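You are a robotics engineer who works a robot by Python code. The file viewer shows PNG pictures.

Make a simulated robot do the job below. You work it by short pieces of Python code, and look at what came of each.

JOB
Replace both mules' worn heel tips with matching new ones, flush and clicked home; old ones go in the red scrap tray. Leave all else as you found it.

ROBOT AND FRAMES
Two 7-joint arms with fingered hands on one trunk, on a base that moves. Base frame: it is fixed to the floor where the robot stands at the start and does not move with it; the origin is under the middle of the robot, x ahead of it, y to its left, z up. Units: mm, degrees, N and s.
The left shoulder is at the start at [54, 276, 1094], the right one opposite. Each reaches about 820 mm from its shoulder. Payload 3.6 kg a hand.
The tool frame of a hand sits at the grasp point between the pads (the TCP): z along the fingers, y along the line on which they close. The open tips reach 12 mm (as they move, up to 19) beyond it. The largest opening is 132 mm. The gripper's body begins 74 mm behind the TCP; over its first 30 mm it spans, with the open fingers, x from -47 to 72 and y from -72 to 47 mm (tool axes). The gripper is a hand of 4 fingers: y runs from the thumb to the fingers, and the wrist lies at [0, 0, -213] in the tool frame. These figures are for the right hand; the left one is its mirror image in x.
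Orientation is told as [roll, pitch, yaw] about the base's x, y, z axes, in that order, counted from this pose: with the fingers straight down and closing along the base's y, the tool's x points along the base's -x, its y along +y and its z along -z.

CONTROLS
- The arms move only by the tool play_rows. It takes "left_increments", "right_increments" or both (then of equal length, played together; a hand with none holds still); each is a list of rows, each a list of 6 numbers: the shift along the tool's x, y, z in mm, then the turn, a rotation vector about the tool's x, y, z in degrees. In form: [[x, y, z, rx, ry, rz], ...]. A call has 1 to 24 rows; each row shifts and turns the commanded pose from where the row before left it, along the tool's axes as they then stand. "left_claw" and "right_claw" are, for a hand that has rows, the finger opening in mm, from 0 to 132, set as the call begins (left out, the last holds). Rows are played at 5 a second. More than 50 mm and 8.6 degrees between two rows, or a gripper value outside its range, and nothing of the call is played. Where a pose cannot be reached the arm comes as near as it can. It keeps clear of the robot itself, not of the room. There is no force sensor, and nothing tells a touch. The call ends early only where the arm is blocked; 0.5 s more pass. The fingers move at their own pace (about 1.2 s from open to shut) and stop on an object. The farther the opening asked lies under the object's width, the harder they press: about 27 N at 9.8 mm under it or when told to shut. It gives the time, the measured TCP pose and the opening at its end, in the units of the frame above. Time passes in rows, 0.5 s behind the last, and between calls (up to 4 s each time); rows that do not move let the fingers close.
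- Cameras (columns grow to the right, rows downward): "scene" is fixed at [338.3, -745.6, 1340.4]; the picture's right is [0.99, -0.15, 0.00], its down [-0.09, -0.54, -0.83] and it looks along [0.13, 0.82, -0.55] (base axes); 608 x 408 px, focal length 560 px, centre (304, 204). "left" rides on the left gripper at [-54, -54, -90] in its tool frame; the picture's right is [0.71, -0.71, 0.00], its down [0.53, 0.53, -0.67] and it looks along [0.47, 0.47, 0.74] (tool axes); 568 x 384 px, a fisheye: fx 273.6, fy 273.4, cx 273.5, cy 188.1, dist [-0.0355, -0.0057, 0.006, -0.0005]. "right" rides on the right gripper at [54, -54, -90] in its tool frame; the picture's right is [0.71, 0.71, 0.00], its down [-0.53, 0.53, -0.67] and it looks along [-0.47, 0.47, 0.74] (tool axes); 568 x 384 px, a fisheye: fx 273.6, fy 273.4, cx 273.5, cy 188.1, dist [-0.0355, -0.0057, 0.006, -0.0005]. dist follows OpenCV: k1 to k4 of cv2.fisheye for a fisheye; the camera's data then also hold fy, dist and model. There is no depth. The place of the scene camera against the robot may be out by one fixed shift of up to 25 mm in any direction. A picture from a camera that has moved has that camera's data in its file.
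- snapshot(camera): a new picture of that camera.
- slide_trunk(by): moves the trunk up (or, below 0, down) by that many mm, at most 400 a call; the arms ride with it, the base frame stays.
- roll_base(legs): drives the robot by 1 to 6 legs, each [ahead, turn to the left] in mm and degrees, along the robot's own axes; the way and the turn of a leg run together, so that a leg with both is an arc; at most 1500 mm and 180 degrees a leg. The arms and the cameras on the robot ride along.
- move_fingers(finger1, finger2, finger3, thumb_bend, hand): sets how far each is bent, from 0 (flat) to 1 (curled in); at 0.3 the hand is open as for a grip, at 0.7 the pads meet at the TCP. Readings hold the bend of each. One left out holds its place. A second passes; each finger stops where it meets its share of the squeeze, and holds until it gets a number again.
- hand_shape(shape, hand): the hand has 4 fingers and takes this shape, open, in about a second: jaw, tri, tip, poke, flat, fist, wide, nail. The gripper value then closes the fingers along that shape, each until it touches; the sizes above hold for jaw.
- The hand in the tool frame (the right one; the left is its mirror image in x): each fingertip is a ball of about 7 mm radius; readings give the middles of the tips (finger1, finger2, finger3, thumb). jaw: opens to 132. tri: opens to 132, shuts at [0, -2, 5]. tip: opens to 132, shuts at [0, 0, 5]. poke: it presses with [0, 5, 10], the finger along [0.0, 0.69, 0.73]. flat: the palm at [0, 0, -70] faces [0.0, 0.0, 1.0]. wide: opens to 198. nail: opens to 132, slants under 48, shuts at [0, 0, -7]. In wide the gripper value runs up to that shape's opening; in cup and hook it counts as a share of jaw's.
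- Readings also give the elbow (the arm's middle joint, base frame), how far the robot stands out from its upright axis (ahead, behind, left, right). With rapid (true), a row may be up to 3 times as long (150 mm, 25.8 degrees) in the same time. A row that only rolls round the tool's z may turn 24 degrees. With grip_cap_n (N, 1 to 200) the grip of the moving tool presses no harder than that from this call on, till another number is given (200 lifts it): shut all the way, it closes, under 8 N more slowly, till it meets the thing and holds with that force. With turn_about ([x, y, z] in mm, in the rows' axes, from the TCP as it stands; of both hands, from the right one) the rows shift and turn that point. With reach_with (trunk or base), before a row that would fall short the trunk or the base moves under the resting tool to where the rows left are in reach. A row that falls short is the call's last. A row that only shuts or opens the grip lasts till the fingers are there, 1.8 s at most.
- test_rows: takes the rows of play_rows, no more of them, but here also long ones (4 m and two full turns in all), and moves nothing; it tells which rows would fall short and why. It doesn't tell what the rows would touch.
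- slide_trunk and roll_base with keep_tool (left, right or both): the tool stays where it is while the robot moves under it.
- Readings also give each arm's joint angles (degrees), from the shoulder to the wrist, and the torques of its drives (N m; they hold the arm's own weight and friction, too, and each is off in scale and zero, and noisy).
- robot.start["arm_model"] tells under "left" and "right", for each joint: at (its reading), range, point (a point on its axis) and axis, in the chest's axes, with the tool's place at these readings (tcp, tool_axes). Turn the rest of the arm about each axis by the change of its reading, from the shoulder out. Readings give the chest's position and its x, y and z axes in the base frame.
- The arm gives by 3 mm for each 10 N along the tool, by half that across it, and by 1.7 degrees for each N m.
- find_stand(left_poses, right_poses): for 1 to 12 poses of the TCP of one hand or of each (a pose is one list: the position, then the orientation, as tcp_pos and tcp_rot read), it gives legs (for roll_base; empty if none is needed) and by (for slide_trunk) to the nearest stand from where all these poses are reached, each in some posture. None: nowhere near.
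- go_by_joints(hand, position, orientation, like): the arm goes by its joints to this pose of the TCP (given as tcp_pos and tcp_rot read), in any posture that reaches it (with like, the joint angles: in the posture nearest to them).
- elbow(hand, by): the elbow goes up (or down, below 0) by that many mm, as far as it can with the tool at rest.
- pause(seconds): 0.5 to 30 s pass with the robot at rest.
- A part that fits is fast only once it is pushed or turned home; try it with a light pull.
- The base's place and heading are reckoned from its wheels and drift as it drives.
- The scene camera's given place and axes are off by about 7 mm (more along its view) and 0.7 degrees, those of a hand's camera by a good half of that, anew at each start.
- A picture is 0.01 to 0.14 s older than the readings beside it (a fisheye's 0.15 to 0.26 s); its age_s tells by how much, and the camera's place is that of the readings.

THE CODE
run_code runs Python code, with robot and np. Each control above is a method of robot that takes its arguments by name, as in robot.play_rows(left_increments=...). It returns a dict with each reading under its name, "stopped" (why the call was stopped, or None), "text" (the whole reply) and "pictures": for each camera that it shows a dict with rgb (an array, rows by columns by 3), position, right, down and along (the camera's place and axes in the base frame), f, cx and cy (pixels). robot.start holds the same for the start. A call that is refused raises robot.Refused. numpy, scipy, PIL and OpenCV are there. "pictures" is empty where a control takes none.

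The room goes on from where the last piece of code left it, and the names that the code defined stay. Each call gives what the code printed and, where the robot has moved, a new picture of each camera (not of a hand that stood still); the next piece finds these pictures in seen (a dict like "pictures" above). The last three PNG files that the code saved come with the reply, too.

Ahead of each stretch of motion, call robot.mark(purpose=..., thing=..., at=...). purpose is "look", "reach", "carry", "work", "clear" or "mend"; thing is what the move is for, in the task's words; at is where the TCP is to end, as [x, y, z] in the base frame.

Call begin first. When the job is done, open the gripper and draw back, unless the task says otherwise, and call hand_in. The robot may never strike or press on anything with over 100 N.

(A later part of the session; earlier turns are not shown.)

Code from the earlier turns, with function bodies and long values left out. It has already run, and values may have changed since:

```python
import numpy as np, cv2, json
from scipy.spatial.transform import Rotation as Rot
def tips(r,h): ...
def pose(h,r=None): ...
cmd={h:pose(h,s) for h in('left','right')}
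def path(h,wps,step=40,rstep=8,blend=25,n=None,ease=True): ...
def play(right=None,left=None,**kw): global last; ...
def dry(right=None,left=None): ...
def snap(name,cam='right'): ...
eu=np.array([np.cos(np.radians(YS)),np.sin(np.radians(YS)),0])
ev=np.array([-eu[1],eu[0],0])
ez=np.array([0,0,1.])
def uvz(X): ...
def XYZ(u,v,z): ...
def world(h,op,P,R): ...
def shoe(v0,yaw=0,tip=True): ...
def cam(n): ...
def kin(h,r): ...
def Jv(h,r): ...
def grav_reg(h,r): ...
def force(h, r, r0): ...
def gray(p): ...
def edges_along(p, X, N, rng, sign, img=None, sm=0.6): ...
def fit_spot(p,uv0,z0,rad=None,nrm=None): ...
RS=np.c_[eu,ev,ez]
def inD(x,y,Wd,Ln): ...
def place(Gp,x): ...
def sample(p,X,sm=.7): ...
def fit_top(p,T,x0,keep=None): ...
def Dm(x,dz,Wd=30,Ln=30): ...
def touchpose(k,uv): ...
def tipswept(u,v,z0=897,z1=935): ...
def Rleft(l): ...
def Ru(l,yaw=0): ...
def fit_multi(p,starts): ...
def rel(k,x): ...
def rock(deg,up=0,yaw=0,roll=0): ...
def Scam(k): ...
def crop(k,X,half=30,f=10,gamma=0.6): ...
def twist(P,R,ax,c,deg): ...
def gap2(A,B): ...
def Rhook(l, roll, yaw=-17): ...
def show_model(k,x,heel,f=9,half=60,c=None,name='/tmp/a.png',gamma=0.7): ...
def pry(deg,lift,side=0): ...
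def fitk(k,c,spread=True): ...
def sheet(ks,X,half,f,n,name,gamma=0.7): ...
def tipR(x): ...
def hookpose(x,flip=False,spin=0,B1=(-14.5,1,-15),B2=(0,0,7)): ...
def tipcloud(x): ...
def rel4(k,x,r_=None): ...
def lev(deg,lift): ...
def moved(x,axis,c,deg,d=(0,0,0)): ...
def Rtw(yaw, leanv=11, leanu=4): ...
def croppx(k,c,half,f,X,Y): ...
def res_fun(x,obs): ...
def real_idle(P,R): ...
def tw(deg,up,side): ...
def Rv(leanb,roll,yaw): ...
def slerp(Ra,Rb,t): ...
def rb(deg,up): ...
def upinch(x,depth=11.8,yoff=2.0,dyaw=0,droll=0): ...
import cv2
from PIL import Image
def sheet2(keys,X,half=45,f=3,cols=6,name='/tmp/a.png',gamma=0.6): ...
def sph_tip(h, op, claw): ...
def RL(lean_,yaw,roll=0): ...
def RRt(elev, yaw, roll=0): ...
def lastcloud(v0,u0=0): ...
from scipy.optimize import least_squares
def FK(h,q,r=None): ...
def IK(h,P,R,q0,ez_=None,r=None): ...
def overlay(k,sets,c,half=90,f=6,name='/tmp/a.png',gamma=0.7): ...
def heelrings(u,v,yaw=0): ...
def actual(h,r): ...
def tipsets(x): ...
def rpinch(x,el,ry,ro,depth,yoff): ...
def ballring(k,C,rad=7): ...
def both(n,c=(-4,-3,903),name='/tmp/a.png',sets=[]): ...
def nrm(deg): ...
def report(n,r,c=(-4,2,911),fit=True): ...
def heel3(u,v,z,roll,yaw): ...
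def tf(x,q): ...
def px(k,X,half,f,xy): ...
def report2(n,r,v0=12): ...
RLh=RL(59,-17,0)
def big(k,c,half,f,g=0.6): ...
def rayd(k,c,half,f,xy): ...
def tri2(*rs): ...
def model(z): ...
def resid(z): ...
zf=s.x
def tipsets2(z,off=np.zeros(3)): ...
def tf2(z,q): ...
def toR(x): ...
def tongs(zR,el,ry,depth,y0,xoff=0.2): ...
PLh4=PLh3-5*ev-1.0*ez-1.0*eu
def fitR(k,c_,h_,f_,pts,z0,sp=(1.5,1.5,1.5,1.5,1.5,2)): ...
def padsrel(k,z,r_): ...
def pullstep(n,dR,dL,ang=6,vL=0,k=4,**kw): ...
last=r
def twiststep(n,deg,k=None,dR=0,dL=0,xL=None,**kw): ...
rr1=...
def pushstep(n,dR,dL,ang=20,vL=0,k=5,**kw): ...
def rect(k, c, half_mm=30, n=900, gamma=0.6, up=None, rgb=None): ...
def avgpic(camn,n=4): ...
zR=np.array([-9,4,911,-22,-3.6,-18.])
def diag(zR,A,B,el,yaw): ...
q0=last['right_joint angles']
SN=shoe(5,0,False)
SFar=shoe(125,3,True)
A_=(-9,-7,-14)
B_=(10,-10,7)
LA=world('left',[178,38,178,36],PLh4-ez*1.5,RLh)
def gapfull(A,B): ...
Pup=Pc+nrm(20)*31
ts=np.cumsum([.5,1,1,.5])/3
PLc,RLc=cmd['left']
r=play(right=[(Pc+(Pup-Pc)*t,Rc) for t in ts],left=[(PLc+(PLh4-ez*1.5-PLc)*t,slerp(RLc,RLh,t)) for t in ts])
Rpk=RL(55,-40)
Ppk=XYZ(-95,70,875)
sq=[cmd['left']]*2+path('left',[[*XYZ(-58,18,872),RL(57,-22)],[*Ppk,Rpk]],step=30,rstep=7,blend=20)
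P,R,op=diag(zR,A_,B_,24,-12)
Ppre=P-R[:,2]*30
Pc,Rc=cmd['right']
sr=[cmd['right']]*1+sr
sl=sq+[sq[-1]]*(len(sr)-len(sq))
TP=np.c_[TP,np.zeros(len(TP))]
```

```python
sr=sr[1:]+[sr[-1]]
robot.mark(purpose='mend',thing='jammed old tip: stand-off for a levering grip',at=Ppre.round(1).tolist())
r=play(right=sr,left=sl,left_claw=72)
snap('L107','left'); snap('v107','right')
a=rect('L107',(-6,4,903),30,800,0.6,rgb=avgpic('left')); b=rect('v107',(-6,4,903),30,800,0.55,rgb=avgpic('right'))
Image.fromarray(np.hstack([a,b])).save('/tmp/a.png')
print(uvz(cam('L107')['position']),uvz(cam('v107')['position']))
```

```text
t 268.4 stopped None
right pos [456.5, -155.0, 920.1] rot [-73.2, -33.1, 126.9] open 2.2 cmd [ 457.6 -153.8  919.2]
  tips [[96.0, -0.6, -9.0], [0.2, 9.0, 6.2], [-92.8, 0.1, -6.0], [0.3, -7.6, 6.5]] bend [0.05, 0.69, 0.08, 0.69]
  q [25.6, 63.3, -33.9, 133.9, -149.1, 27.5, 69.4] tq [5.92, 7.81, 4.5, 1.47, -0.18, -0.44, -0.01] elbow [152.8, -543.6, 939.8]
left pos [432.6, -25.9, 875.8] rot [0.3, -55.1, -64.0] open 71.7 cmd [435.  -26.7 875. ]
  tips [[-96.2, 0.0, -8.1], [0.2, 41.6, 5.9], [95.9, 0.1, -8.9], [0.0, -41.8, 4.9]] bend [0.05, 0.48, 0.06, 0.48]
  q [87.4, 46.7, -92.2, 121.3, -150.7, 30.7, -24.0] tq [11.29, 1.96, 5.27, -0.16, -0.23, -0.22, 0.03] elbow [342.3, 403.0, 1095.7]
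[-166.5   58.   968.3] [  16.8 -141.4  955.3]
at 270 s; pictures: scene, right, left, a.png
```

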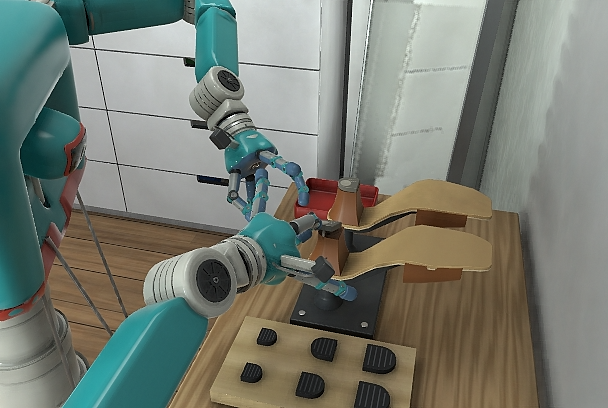

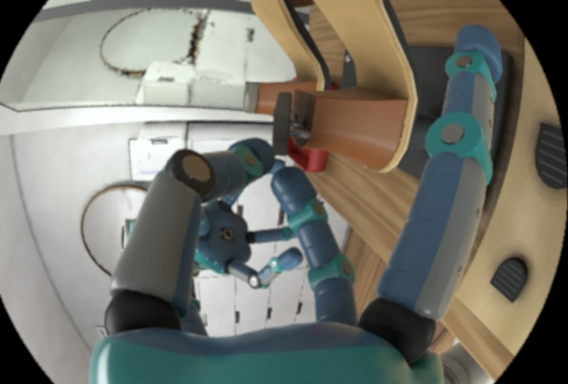

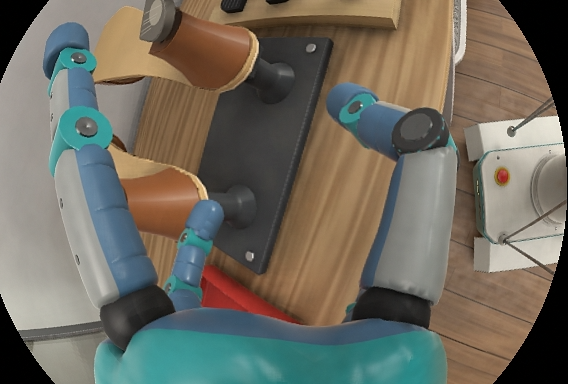

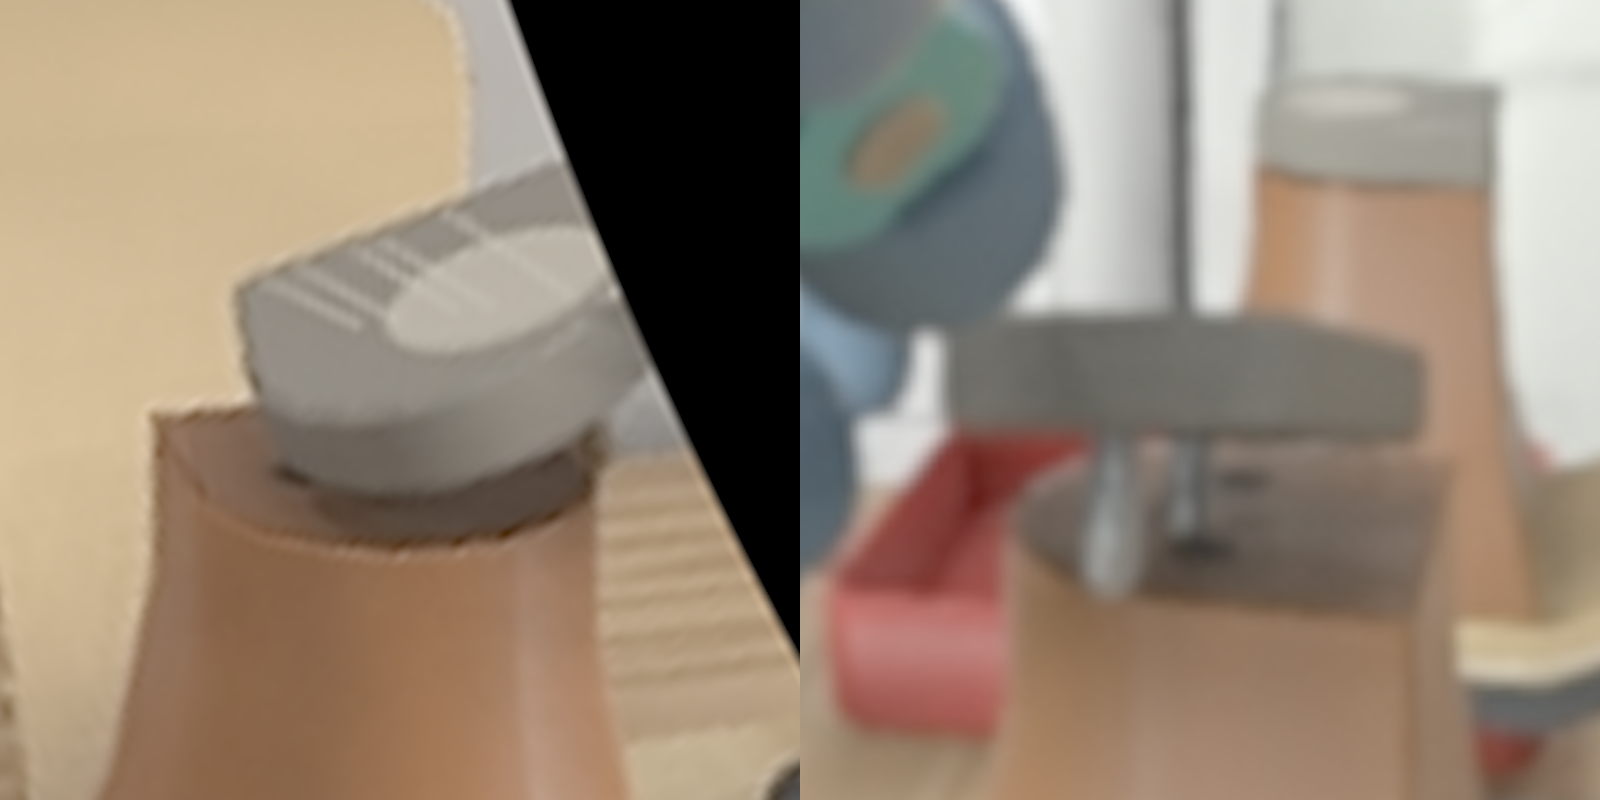

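```python
ims=[]
for i in range(6):
    p=snap('v107_%d'%i,'right'); ims.append(rect('v107_%d'%i,(-6,4,903),22,550,0.55))
Image.fromarray(np.vstack([np.hstack(ims[:3]),np.hstack(ims[3:])])).save('/tmp/a.png')
ims=[]
for i in range(6):
    p=snap('L107_%d'%i,'left'); ims.append(rect('L107_%d'%i,(-6,4,903),22,550,0.55))
Image.fromarray(np.vstack([np.hstack(ims[:3]),np.hstack(ims[3:])])).save('/tmp/b.png')
```

```text
at 277 s; pictures: a.png, b.png
```

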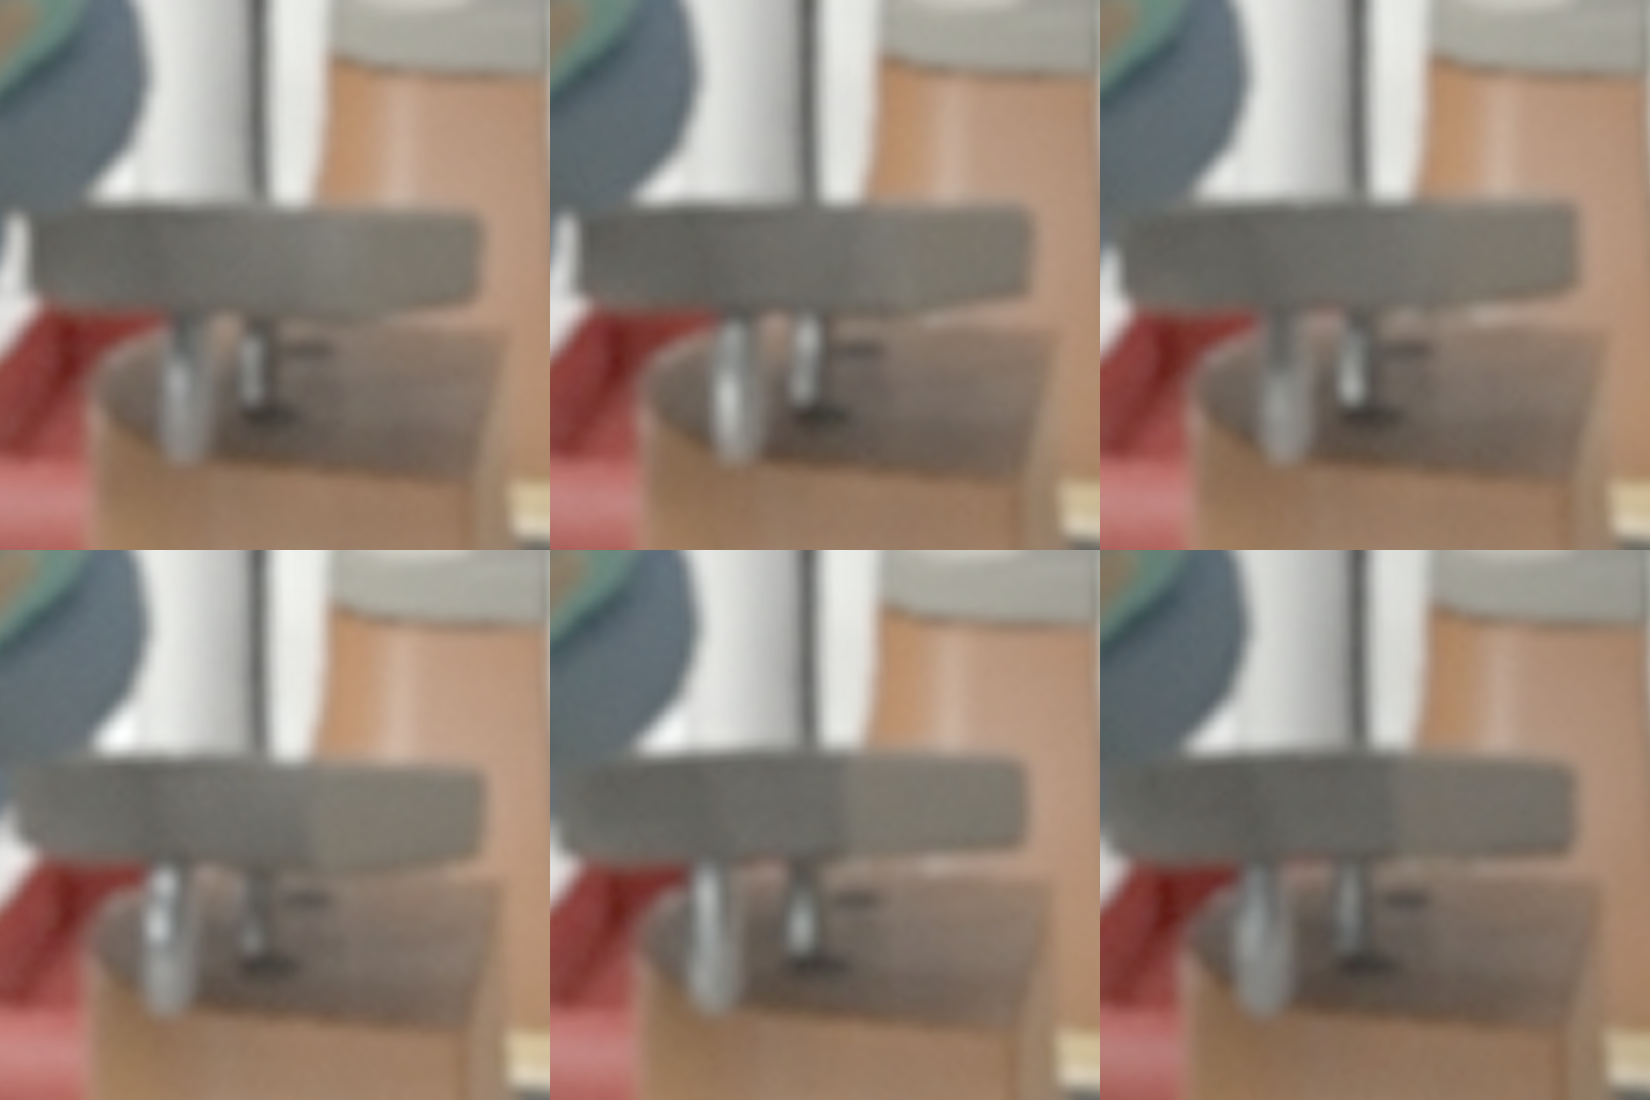

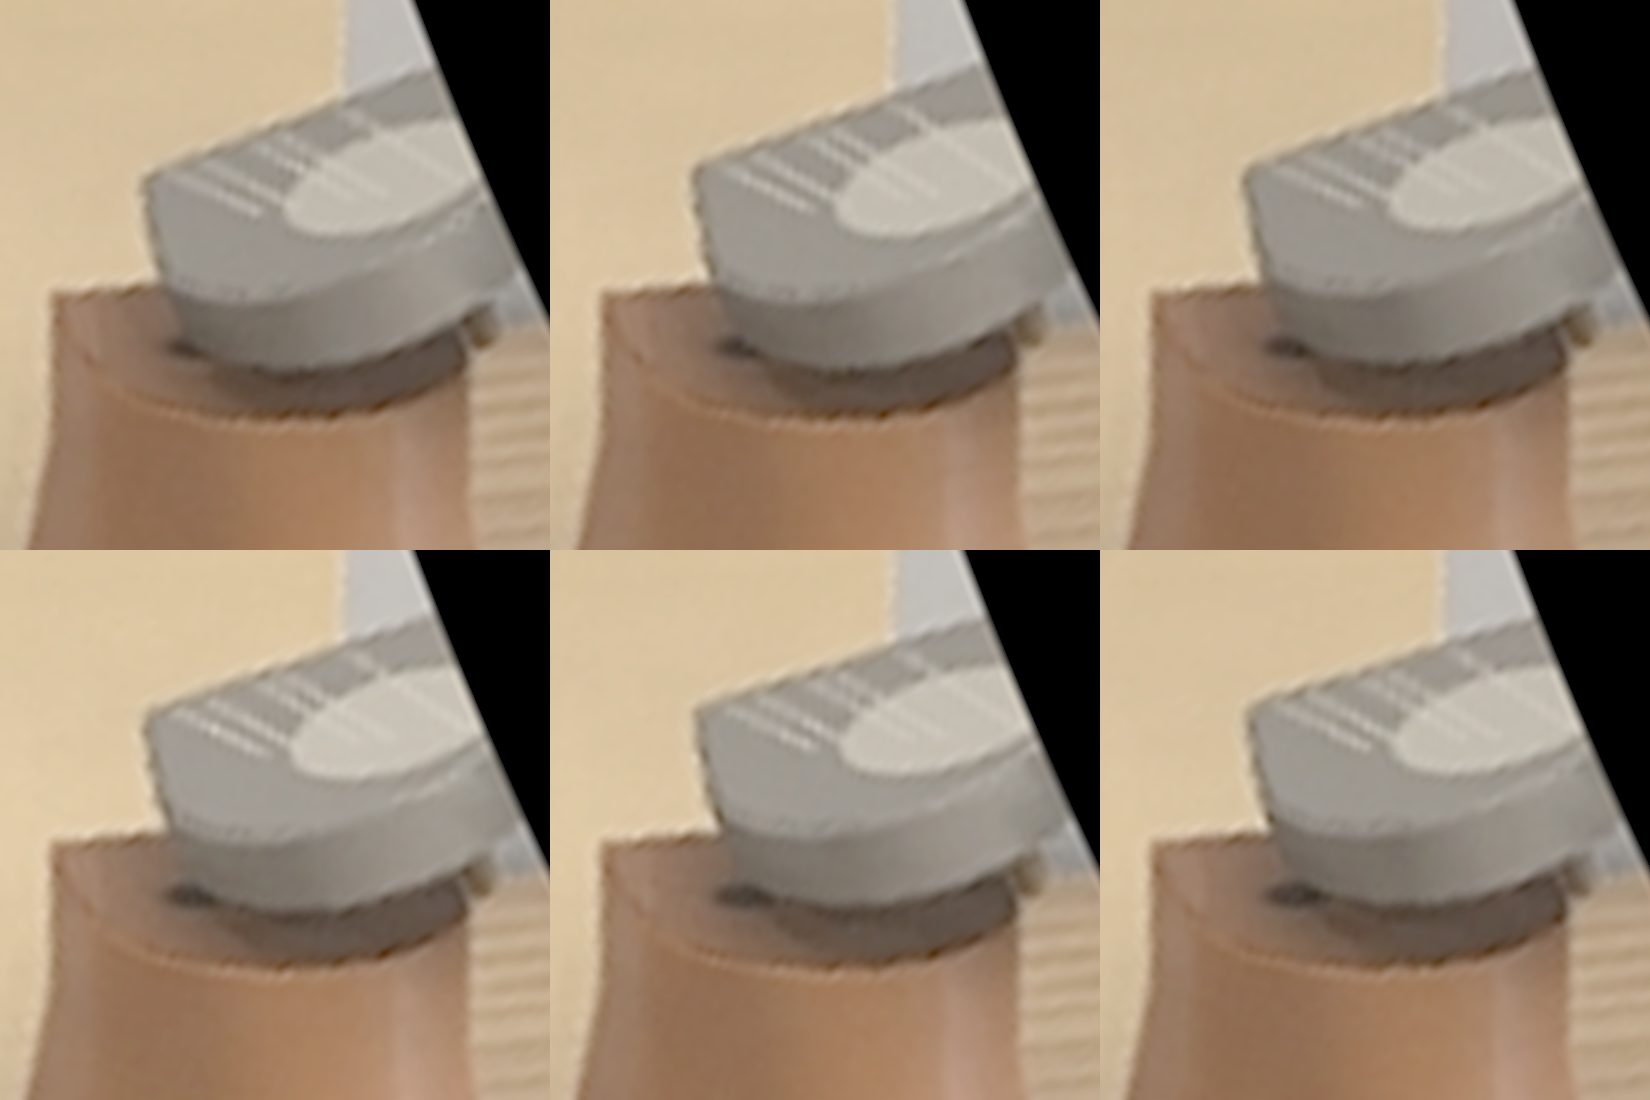

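```python
ims=[];imsL=[]
for i in range(8):
    r=robot.pause(seconds=2.0)
    snap('v108_%d'%i,'right'); ims.append(rect('v108_%d'%i,(-6,4,903),22,420,0.55))
    snap('L108_%d'%i,'left'); imsL.append(rect('L108_%d'%i,(-6,4,903),22,420,0.55))
Image.fromarray(np.vstack([np.hstack(ims[:4]),np.hstack(imsL[:4]),np.hstack(ims[4:]),np.hstack(imsL[4:])])).save('/tmp/a.png')
print(r['clock'])
```

```text
300.2
at 301 s; pictures: scene, a.png
```

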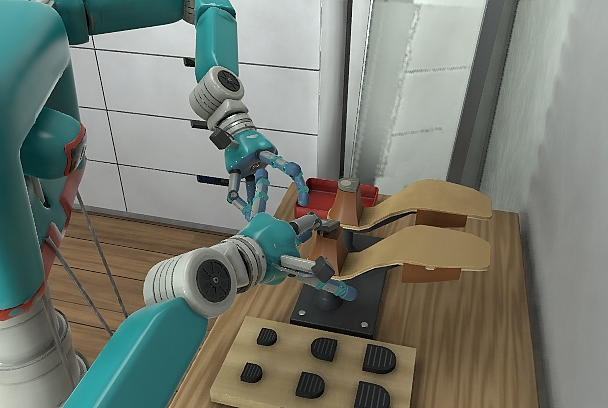

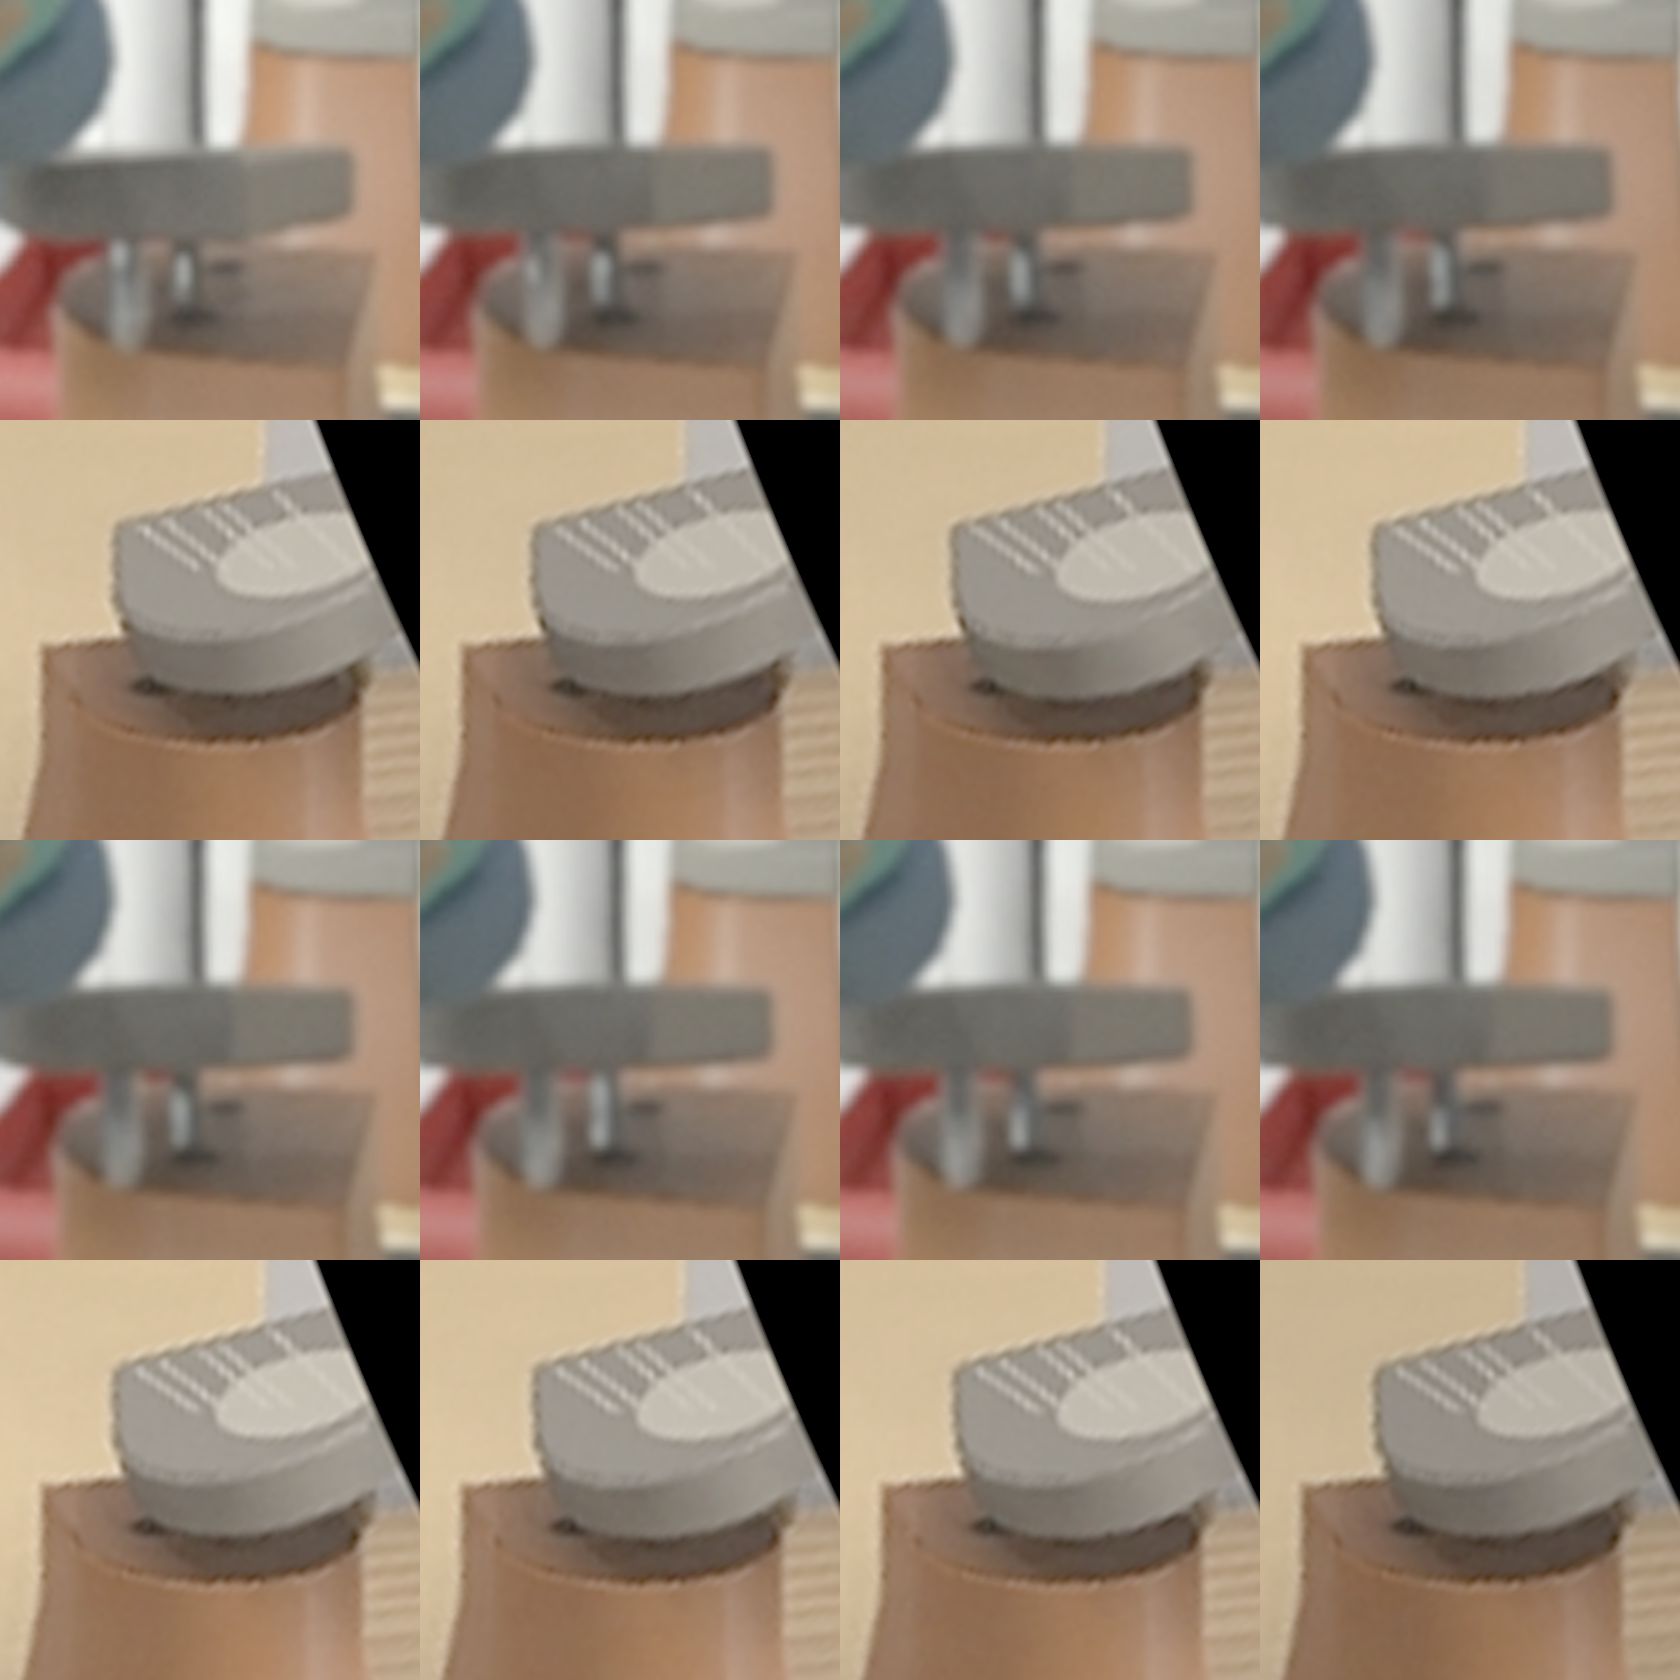

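```python
snap('v109','right'); snap('L109','left')
C9=(-6,3,902)
a=rect('v109',C9,25,1000,0.5,rgb=avgpic('right',5)); b=rect('L109',C9,25,1000,0.55,rgb=avgpic('left',5))
def grid(im,s=100):
    im=im.copy()
    for k in range(0,im.shape[0],s):
        for j in range(0,im.shape[1],s): cv2.drawMarker(im,(j,k),(255,255,0),cv2.MARKER_CROSS,7,1)
    return im
Image.fromarray(grid(a)).save('/tmp/a.png'); Image.fromarray(grid(b)).save('/tmp/b.png')
print(zf)
```

```text
[ -8.51715667   3.56970767 910.24322078 -21.22409216  -3.47157393 -18.33328335  29.95626932  15.40972543   6.95160812  15.06544184  11.11407509  -0.20122807
  -1.82813934   1.61915183  11.75800904 -11.97822488 895.75234032]
at 307 s; pictures: a.png, b.png
```

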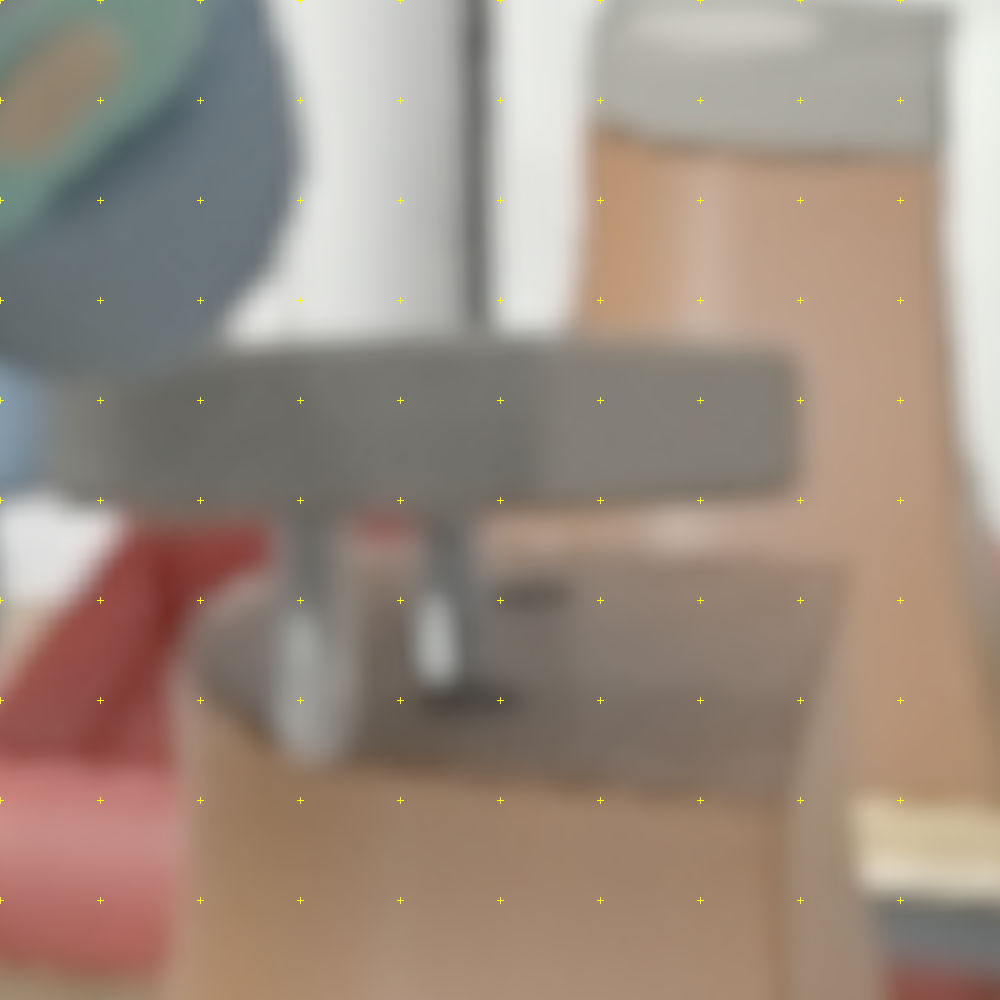

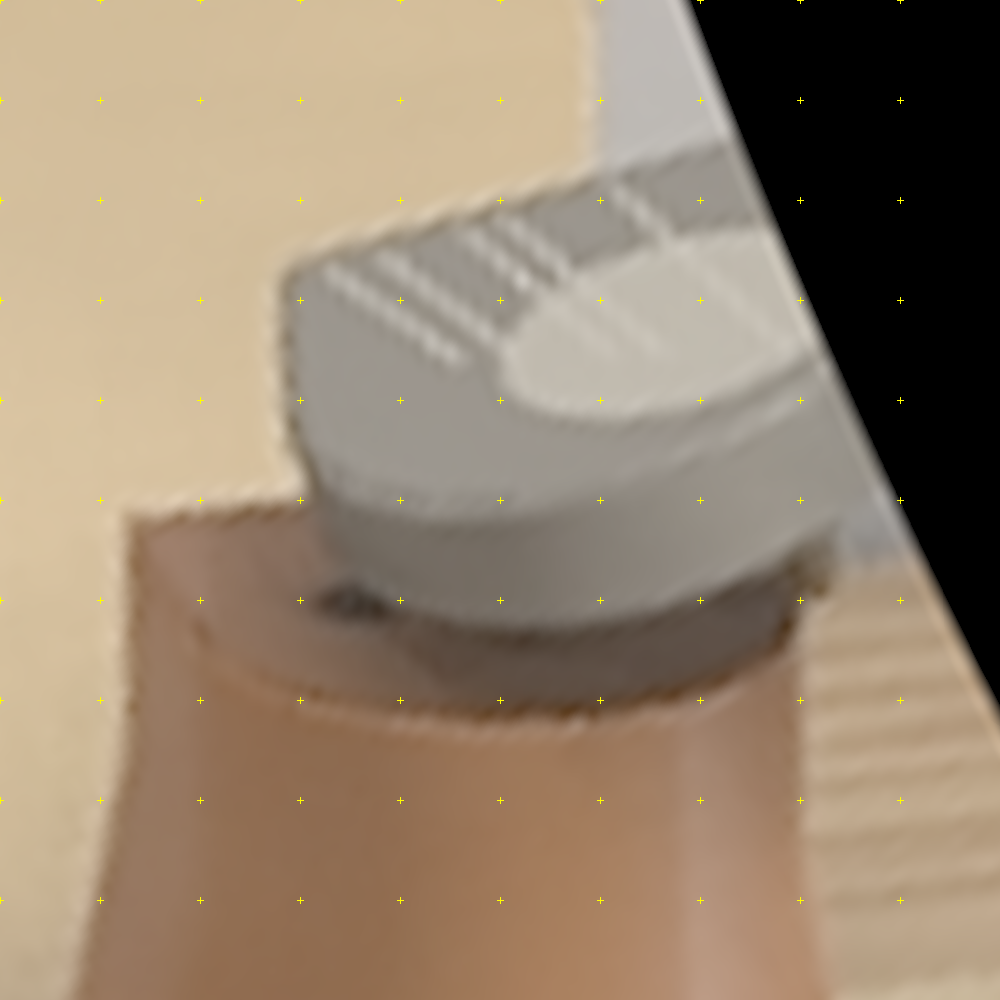

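```python
def rframe(k,c):
    p=cam(k); C=np.array(p['position'],float); X=XYZ(*c); d=X-C; D=np.linalg.norm(d); d/=D
    rt=np.cross(d,ez); rt/=np.linalg.norm(rt); return C,d,rt,np.cross(d,rt),D
def rproj(k,c,half,n,X):
    C,d,rt,dn,D=rframe(k,c); Y=np.atleast_2d(X)-C; s=D/(Y@d)
    return np.c_[((Y@rt)*s+half)/(2*half)*(n-1),((Y@dn)*s+half)/(2*half)*(n-1)]
def Dout(w=30,ln=30.8,n=40):
    a=np.radians(np.linspace(90,270,n)); 
    return np.vstack([np.c_[np.linspace(ln/2,0,12),np.full(12,w/2)],np.c_[ln/2*np.cos(a),w/2*np.sin(a)],np.c_[np.linspace(0,ln/2,12),np.full(12,-w/2)],np.c_[np.full(20,ln/2),np.linspace(-w/2,w/2,20)]])
def dcurve(pt,Q):
    A,B=Q[:-1],Q[1:]; d=B-A; t=np.clip(((pt-A)*d).sum(1)/np.maximum((d*d).sum(1),1e-9),0,1)
    return np.min(np.linalg.norm(A+t[:,None]*d-pt,axis=1))
def heelp(h,q): return place(np.atleast_2d(np.array(q,float)),np.r_[h[0],h[1],h[2],0,0,h[3]])
DO=Dout()
def fjoint(x,show_=False):
    z=x[:6]; h=x[6:10]; off=x[10]*eu+x[11]*ev+x[12]*ez; hw,hf=x[13],x[14]
    pr=lambda X: rproj('v109',C9,25,1000,X); pl=lambda X: rproj('L109',C9,25,1000,X+off)
    T=lambda q: place(np.atleast_2d(np.array(q,float)),z)
    e=[]
    for X,xy in ((heelp(h,(hf,hw,0)),(852,562)),(heelp(h,(hf,-hw,0)),(787,797)),(heelp(h,(0,7.5,0)),(533,597)),(heelp(h,(0,-7.5,0)),(470,702)),
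                 (T((15.4,-15,0)),(537,335)),(T((15.4,-15,-7)),(535,510)),(T((15.4,15,0)),(797,352)),(T((15.4,15,-7)),(795,492)),(T((0,-7.5,-18)),(312,745))):
        e+=list(pr(X)[0]-xy)
    e.append(dcurve(np.array([447,600.]),pr(T([(0,7.5,-7),(0,7.5,-18)]))))
    for X,xy in ((heelp(h,(hf,hw,0)),(128,517)),(heelp(h,(0,7.5,0)),(352,603)),(T((15.4,15,0)),(282,272)),(T((0,-7.5,-18)),(815,588))):
        e+=list(pl(X)[0]-xy)
    top=pl(T(np.c_[DO,np.zeros(len(DO))])); bot=pl(T(np.c_[DO,np.full(len(DO),-7)]))
    for pt in ((725,142),(330,497),(450,520),(600,500),(800,400)): e.append(dcurve(np.array(pt,float),top))
    for pt in ((550,630),(700,597),(830,522)): e.append(dcurve(np.array(pt,float),bot))
    HO=Dout(2*hw,2*hf); rim=pl(heelp(h,np.c_[HO,np.zeros(len(HO))]))
    for pt in ((300,700),(500,722),(700,695),(790,640)): e.append(dcurve(np.array(pt,float),rim))
    e=np.array(e)/8
    return np.r_[e,(h[2]-896)/0.7,(x[10:13]-[1.9,2.4,-0.6])/2,(hw-15.7)/.7,(hf-15.4)/.7]
s=least_squares(fjoint,np.r_[-9,3,911,-20,-3,-22,-2.5,5,896,0,1.9,2.4,-.6,15.7,15.4]); print(s.x.round(1),np.sqrt(np.mean(s.fun**2))); print(s.fun.round(1))
zR=s.x[:6].copy(); hN=s.x[6:10].copy()
def relh(X,h): return (X-XYZ(*h[:3]))@(RS@Rot.from_euler('z',h[3],degrees=True).as_matrix())
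for nm,q in (('F root',(0,7.5,-7)),('F end',(0,7.5,-18)),('N root',(0,-7.5,-7)),('N end',(0,-7.5,-18)),('ffb',(15.4,15,-7)),('far',(0,15,-7)),('nfb',(15.4,-15,-7)),('rear',(-15.4,0,-7)),('top',(0,0,0))): print(nm,relh(tf2(zR,q),hN).round(1))
```

```text
[-10.9  -2.7 911.1 -18.1  -6.9 -16.7  -5.4  -0.3 895.5  -2.2   1.7   2.9   0.4  15.7  15.9] 0.4763819806437469
[-0.1 -0.7 -0.   1.1 -0.4 -0.9  0.2  0.3 -0.3 -0.   0.4 -0.6 -0.4 -0.   0.2  0.1 -0.5  0.3  0.9  0.3 -0.2 -0.2  0.8 -0.2  0.4 -0.1  0.2  0.3  0.7  0.4  0.6
  0.4  0.9  0.4  0.5  0.5  0.2  0.4  0.5 -0.7 -0.1  0.2  0.5 -0.1  0.7]
F root [-2.9  2.   6.8]
F end [-2.  -1.5 -3.6]
N root [ -6.9 -11.8  11.1]
N end [ -6.  -15.3   0.7]
ffb [13.9  5.4  7.1]
far [-0.9  8.9  4.6]
nfb [  5.9 -22.1  15.8]
rear [-19.7  -1.4   6.4]
top [-5.5 -2.6 15.5]
at 307 s; pictures: none, as the robot has not moved
```

```python
A_=(-9.5,-8,-14);B_=(9,-10,7)
P,R,op=diag(zR,A_,B_,24,-12); print(op,relh(tf2(zR,A_),hN).round(1),relh(tf2(zR,B_),hN).round(1))
print(np.degrees(Rot.from_matrix(R.T@cmd['right'][1]).magnitude()))
def heelcloud(h):
    Q=[]
    for dz,w,l in ((0,31.4,31.8),(-3,31.8,32.2),(-6,32.2,32.6),(-10,33,33.4),(-15,34,34)):
        o=Dout(w,l); Q.append(np.c_[o,np.full(len(o),dz)])
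    for s_ in (.8,.6,.3): o=Dout(31.4*s_,31.8*s_); Q.append(np.c_[o,np.zeros(len(o))])
    X=heelp(h,np.vstack(Q)); return np.c_[X,np.zeros(len(X))]
def platecloud(z):
    Q=[]
    for s_ in (1,.85,.7,.5,.25):
        o=Dout(30*s_,30.8*s_)
        for d in (0,-7): Q.append(np.c_[o,np.full(len(o),d)])
    X=place(np.vstack(Q),z); X=np.c_[X,np.zeros(len(X))]
    pn=place(np.array([(0,y,d) for y in (-7.5,7.5) for d in np.linspace(-7,-18,8)]),z)
    return np.vstack([X,np.c_[pn,np.full(len(pn),1.5)]])
HC=heelcloud(hN); PC=platecloud(zR); SN=shoe(hN[1],hN[3],False); SN[:,:3]+=hN[0]*eu
for o in (op,op+4,op+8,op+14,op+20):
    for back in (0,8,16,24):
        Wr=world('right',[178,o,178,o],P-R[:,2]*back,R)
        print(round(o),back,'f2-heel',gap2(Wr[15:30],HC)[0],'f2-plate',gap2(Wr[15:30],PC)[0],'th-plate',gap2(Wr[45:60],PC)[0],'idle',gap2(Wr[:15],SN)[0])
```

```text
14.05797569319634 [-15.6 -12.3   3.1] [ -0.1 -11.6  26.5]
3.4492089720341843
14 0 f2-heel -1.9 f2-plate 0.0 th-plate 0.0 idle 22.4
14 8 f2-heel 4.9 f2-plate 1.4 th-plate 0.1 idle 29.5
14 16 f2-heel 12.3 f2-plate 6.6 th-plate 5.5 idle 37.0
14 24 f2-heel 19.9 f2-plate 13.4 th-plate 12.7 idle 44.6
18 0 f2-heel -1.8 f2-plate 1.5 th-plate 1.5 idle 22.4
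18 8 f2-heel 5.1 f2-plate 3.0 th-plate 1.6 idle 29.5
18 16 f2-heel 12.5 f2-plate 7.8 th-plate 6.4 idle 37.0
18 24 f2-heel 20.1 f2-plate 14.3 th-plate 13.3 idle 44.6
22 0 f2-heel -1.1 f2-plate 3.0 th-plate 3.0 idle 22.4
22 8 f2-heel 5.6 f2-plate 4.6 th-plate 3.0 idle 29.5
22 16 f2-heel 12.9 f2-plate 9.1 th-plate 7.4 idle 37.0
22 24 f2-heel 20.4 f2-plate 15.4 th-plate 14.0 idle 44.6
28 0 f2-heel 0.1 f2-plate 5.3 th-plate 5.3 idle 22.4
28 8 f2-heel 6.7 f2-plate 7.1 th-plate 5.2 idle 29.5
28 16 f2-heel 13.7 f2-plate 11.3 th-plate 9.0 idle 37.0
28 24 f2-heel 21.1 f2-plate 17.1 th-plate 15.2 idle 44.6
34 0 f2-heel 1.4 f2-plate 7.7 th-plate 7.5 idle 22.4
34 8 f2-heel 7.8 f2-plate 9.6 th-plate 7.4 idle 29.5
34 16 f2-heel 14.7 f2-plate 13.6 th-plate 10.8 idle 37.0
34 24 f2-heel 22.0 f2-plate 19.0 th-plate 16.5 idle 44.6
at 307 s; pictures: none, as the robot has not moved
```

```python
A_=(-11,-8,-14);B_=(9,-10,7)
P,R,op=diag(zR,A_,B_,24,-12); Pg,Rg,opg=P,R,op; print(op)
PLc,RLc=cmd['left']; Cc=PLc+RLc@np.array([-54,-54,-90.])
WR=np.vstack([world('right',[178,op+10,178,op+10],*twist(P,R,ev,XYZ(-6,0,897),a)) for a in (0,15,30,45)])
for nm,(Pl,Rl) in dict(a=twist(PLc,RLc,RLc@np.array([.707,-.707,0]),Cc,12),b=(XYZ(-100,50,872),RL(56,-33)),c=(XYZ(-100,48,868),RL(58,-36)),d=(XYZ(-105,45,868),RL(58,-38))).items():
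    c=Pl+Rl@np.array([-54,-54,-90.]); d=(XYZ(-11,-3,908)-c)@Rl; x,y,z=d@np.array([.707,-.707,0]),d@np.array([.53,.53,-.67]),d@np.array([.47,.47,.74]); th=np.arctan2(np.hypot(x,y),z); rr=273*th*(1-.0355*th**2)/np.hypot(x,y)
    print(nm,uvz(Pl).round(),IK('left',Pl,Rl,last['left_joint angles'])[0],gap2(world('left',[178,72,178,72],Pl,Rl),WR)[:3],round(273+rr*x),round(188+rr*y))
```

```text
15.068883707497182
a [-89.  46. 879.] [  81.2   45.1  -89.1  115.2 -154.9   16.5  -26.2] (6.1, 13, 128) 170 70
b [-100.   50.  872.] [  83.2   41.4  -88.2  123.5 -157.    44.   -16.6] (7.0, 9, 44) 161 30
c [-100.   48.  868.] [  80.9   42.1  -87.9  122.6 -159.5   39.7  -18.7] (5.7, 9, 44) 154 39
d [-105.   45.  868.] [  81.2   42.5  -88.3  122.9 -159.    37.8  -20. ] (1.1, 11, 44) 146 49
at 307 s; pictures: none, as the robot has not moved
```

```python
Pl,Rl=twist(PLc,RLc,RLc@np.array([.707,-.707,0]),PLc,14)
print(uvz(Pl).round(),IK('left',Pl,Rl,last['left_joint angles'])[0],gap2(world('left',[178,72,178,72],Pl,Rl),WR)[:3],gap2(world('left',[178,72,178,72],Pl,Rl),SFar)[0])
off=pose('right',last)[0]-cmd['right'][0]; print(uvz(off+XYZ(0,0,0)))
P1=Pg-Rg[:,2]*4-ez*1.5
sr=path('right',[[*P1,Rg]],step=7,n=6); sl=path('left',[[*Pl,Rl]],n=6)
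robot.mark(purpose='mend',thing='jammed old tip: finger under its rear overhang',at=P1.round(1).tolist())
r=play(right=sr,left=sl,right_claw=28)
def view(n,r,c=None,half=25,N=800,avg=1):
    c=c or C9
    snap('L%s'%n,'left'); snap('v%s'%n,'right')
    a=rect('L%s'%n,c,half,N,0.55); b=rect('v%s'%n,c,half,N,0.5)
    Image.fromarray(np.hstack([a,b])).save('/tmp/a.png')
    T=tips(r,'right'); print('Rtips',np.round([uvz(t) for t in T[[1,3]]],1).tolist(),'in tip frame',np.round((T[[1,3]]-tf2(zR,(0,0,0)))@tipR(zR),1).tolist(),'FR',force('right',r,rr1))
    Pm,Rm_=pose('right',r); print('err R',np.round(uvz(Pm)-uvz(cmd['right'][0]),1),'rot err',np.round(np.degrees(Rot.from_matrix(Rm_@cmd['right'][1].T).as_rotvec())@RS,1))
view(110,r)
```

```text
[-95.  70. 875.] [  79.6   49.2  -89.9  115.1 -155.5   10.5  -27.7] (23.6, 14, 128) 39.8
[-0.5 -1.5  0.9]
t 308.2 stopped None
right pos [468.8, -140.5, 913.1] rot [-74.5, -32.2, 127.6] open 27.2 cmd [ 469.3 -140.5  910.8]
  tips [[96.0, -0.6, -9.0], [0.3, 20.8, 4.0], [-92.8, 0.1, -6.0], [0.7, -21.4, 5.8]] bend [0.05, 0.61, 0.08, 0.62]
  q [24.3, 55.4, -31.9, 130.9, -146.5, 30.2, 60.0] tq [5.84, 6.97, 4.37, 1.74, -0.37, -0.45, -0.04] elbow [159.8, -523.1, 905.8]
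left pos [433.6, -26.8, 874.9] rot [-11.2, -65.0, -62.4] open 71.7 cmd [435.  -26.7 875. ]
  tips [[-96.2, 0.0, -8.1], [0.2, 41.6, 5.9], [95.9, 0.1, -8.9], [0.0, -41.8, 4.9]] bend [0.05, 0.48, 0.06, 0.48]
  q [76.7, 49.1, -86.4, 116.0, -147.4, 12.8, -37.6] tq [10.66, 2.37, 5.73, 0.58, -0.2, -0.45, -0.02] elbow [324.6, 433.6, 1048.4]
Rtips [[-28.3, -16.5, 895.1], [-3.0, -15.4, 928.9]] in tip frame [[-15.5, -13.1, -18.3], [13.8, -14.3, 12.1]] FR [ 1.   3.5 -0.1]
err R [-0.5 -0.2  2.3] rot err [-0.1 -0.3  0. ]
at 308 s; pictures: scene, right, left, a.png
```

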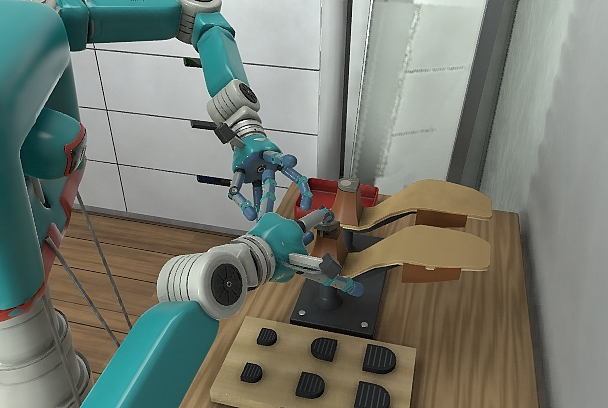

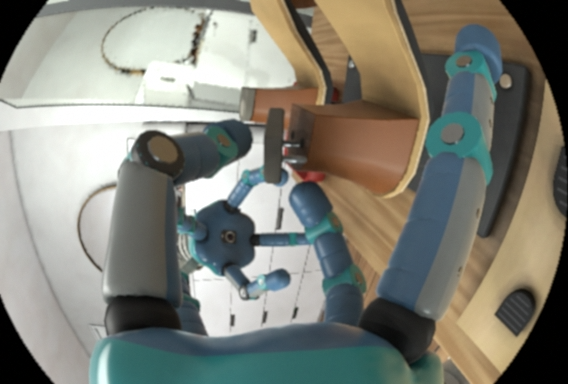

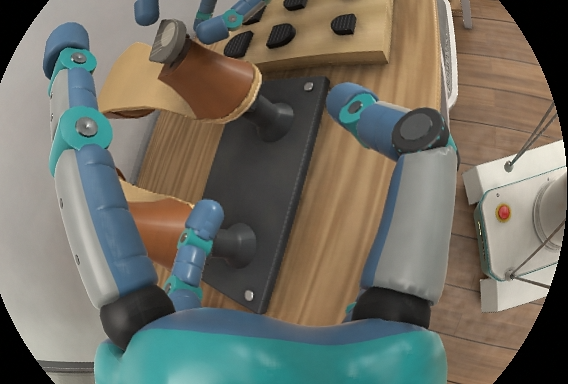

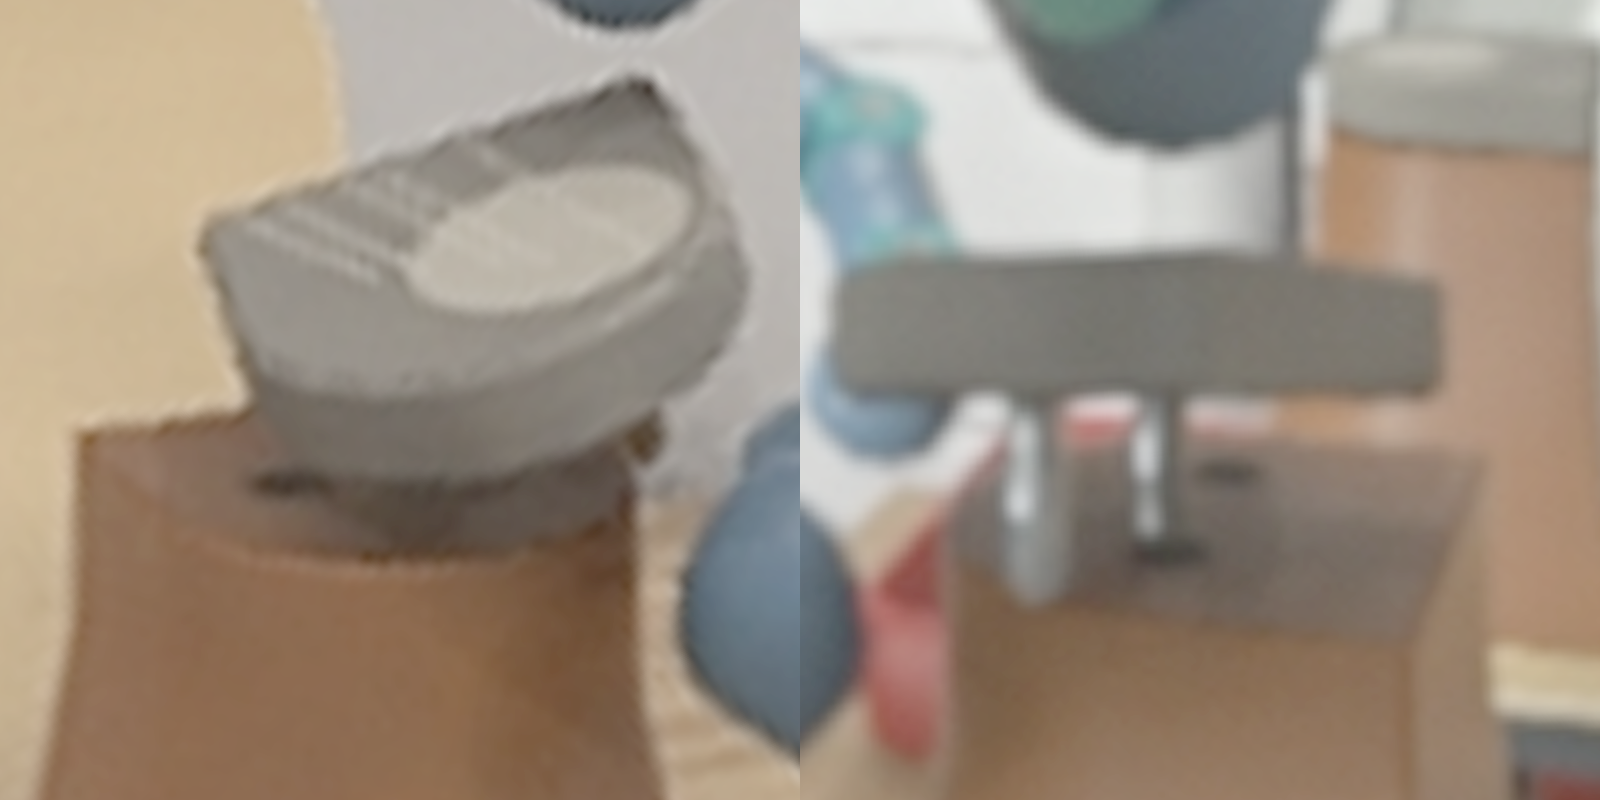

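```python
snap('v111','right'); snap('L111','left')
C9=(-8,-2,904)
a=rect('v111',C9,25,1000,0.5); b=rect('L111',C9,25,1000,0.55)
Image.fromarray(grid(a)).save('/tmp/a.png'); Image.fromarray(grid(b)).save('/tmp/b.png')
ims=[]
for i in range(6):
    p=snap('tmp','right') if 0 else snap('v111_%d'%i,'right'); ims.append(rect('v111_%d'%i,(-8,-2,899),13,550,0.5))
Image.fromarray(np.vstack([np.hstack(ims[:3]),np.hstack(ims[3:])])).save('/tmp/c.png')
print(uvz(cam('v111')['position']),uvz(cam('L111')['position']))
```

```text
[  21.4 -124.2  947.1] [-171.7   84.5  962.9]
at 316 s; pictures: a.png, b.png, c.png
```

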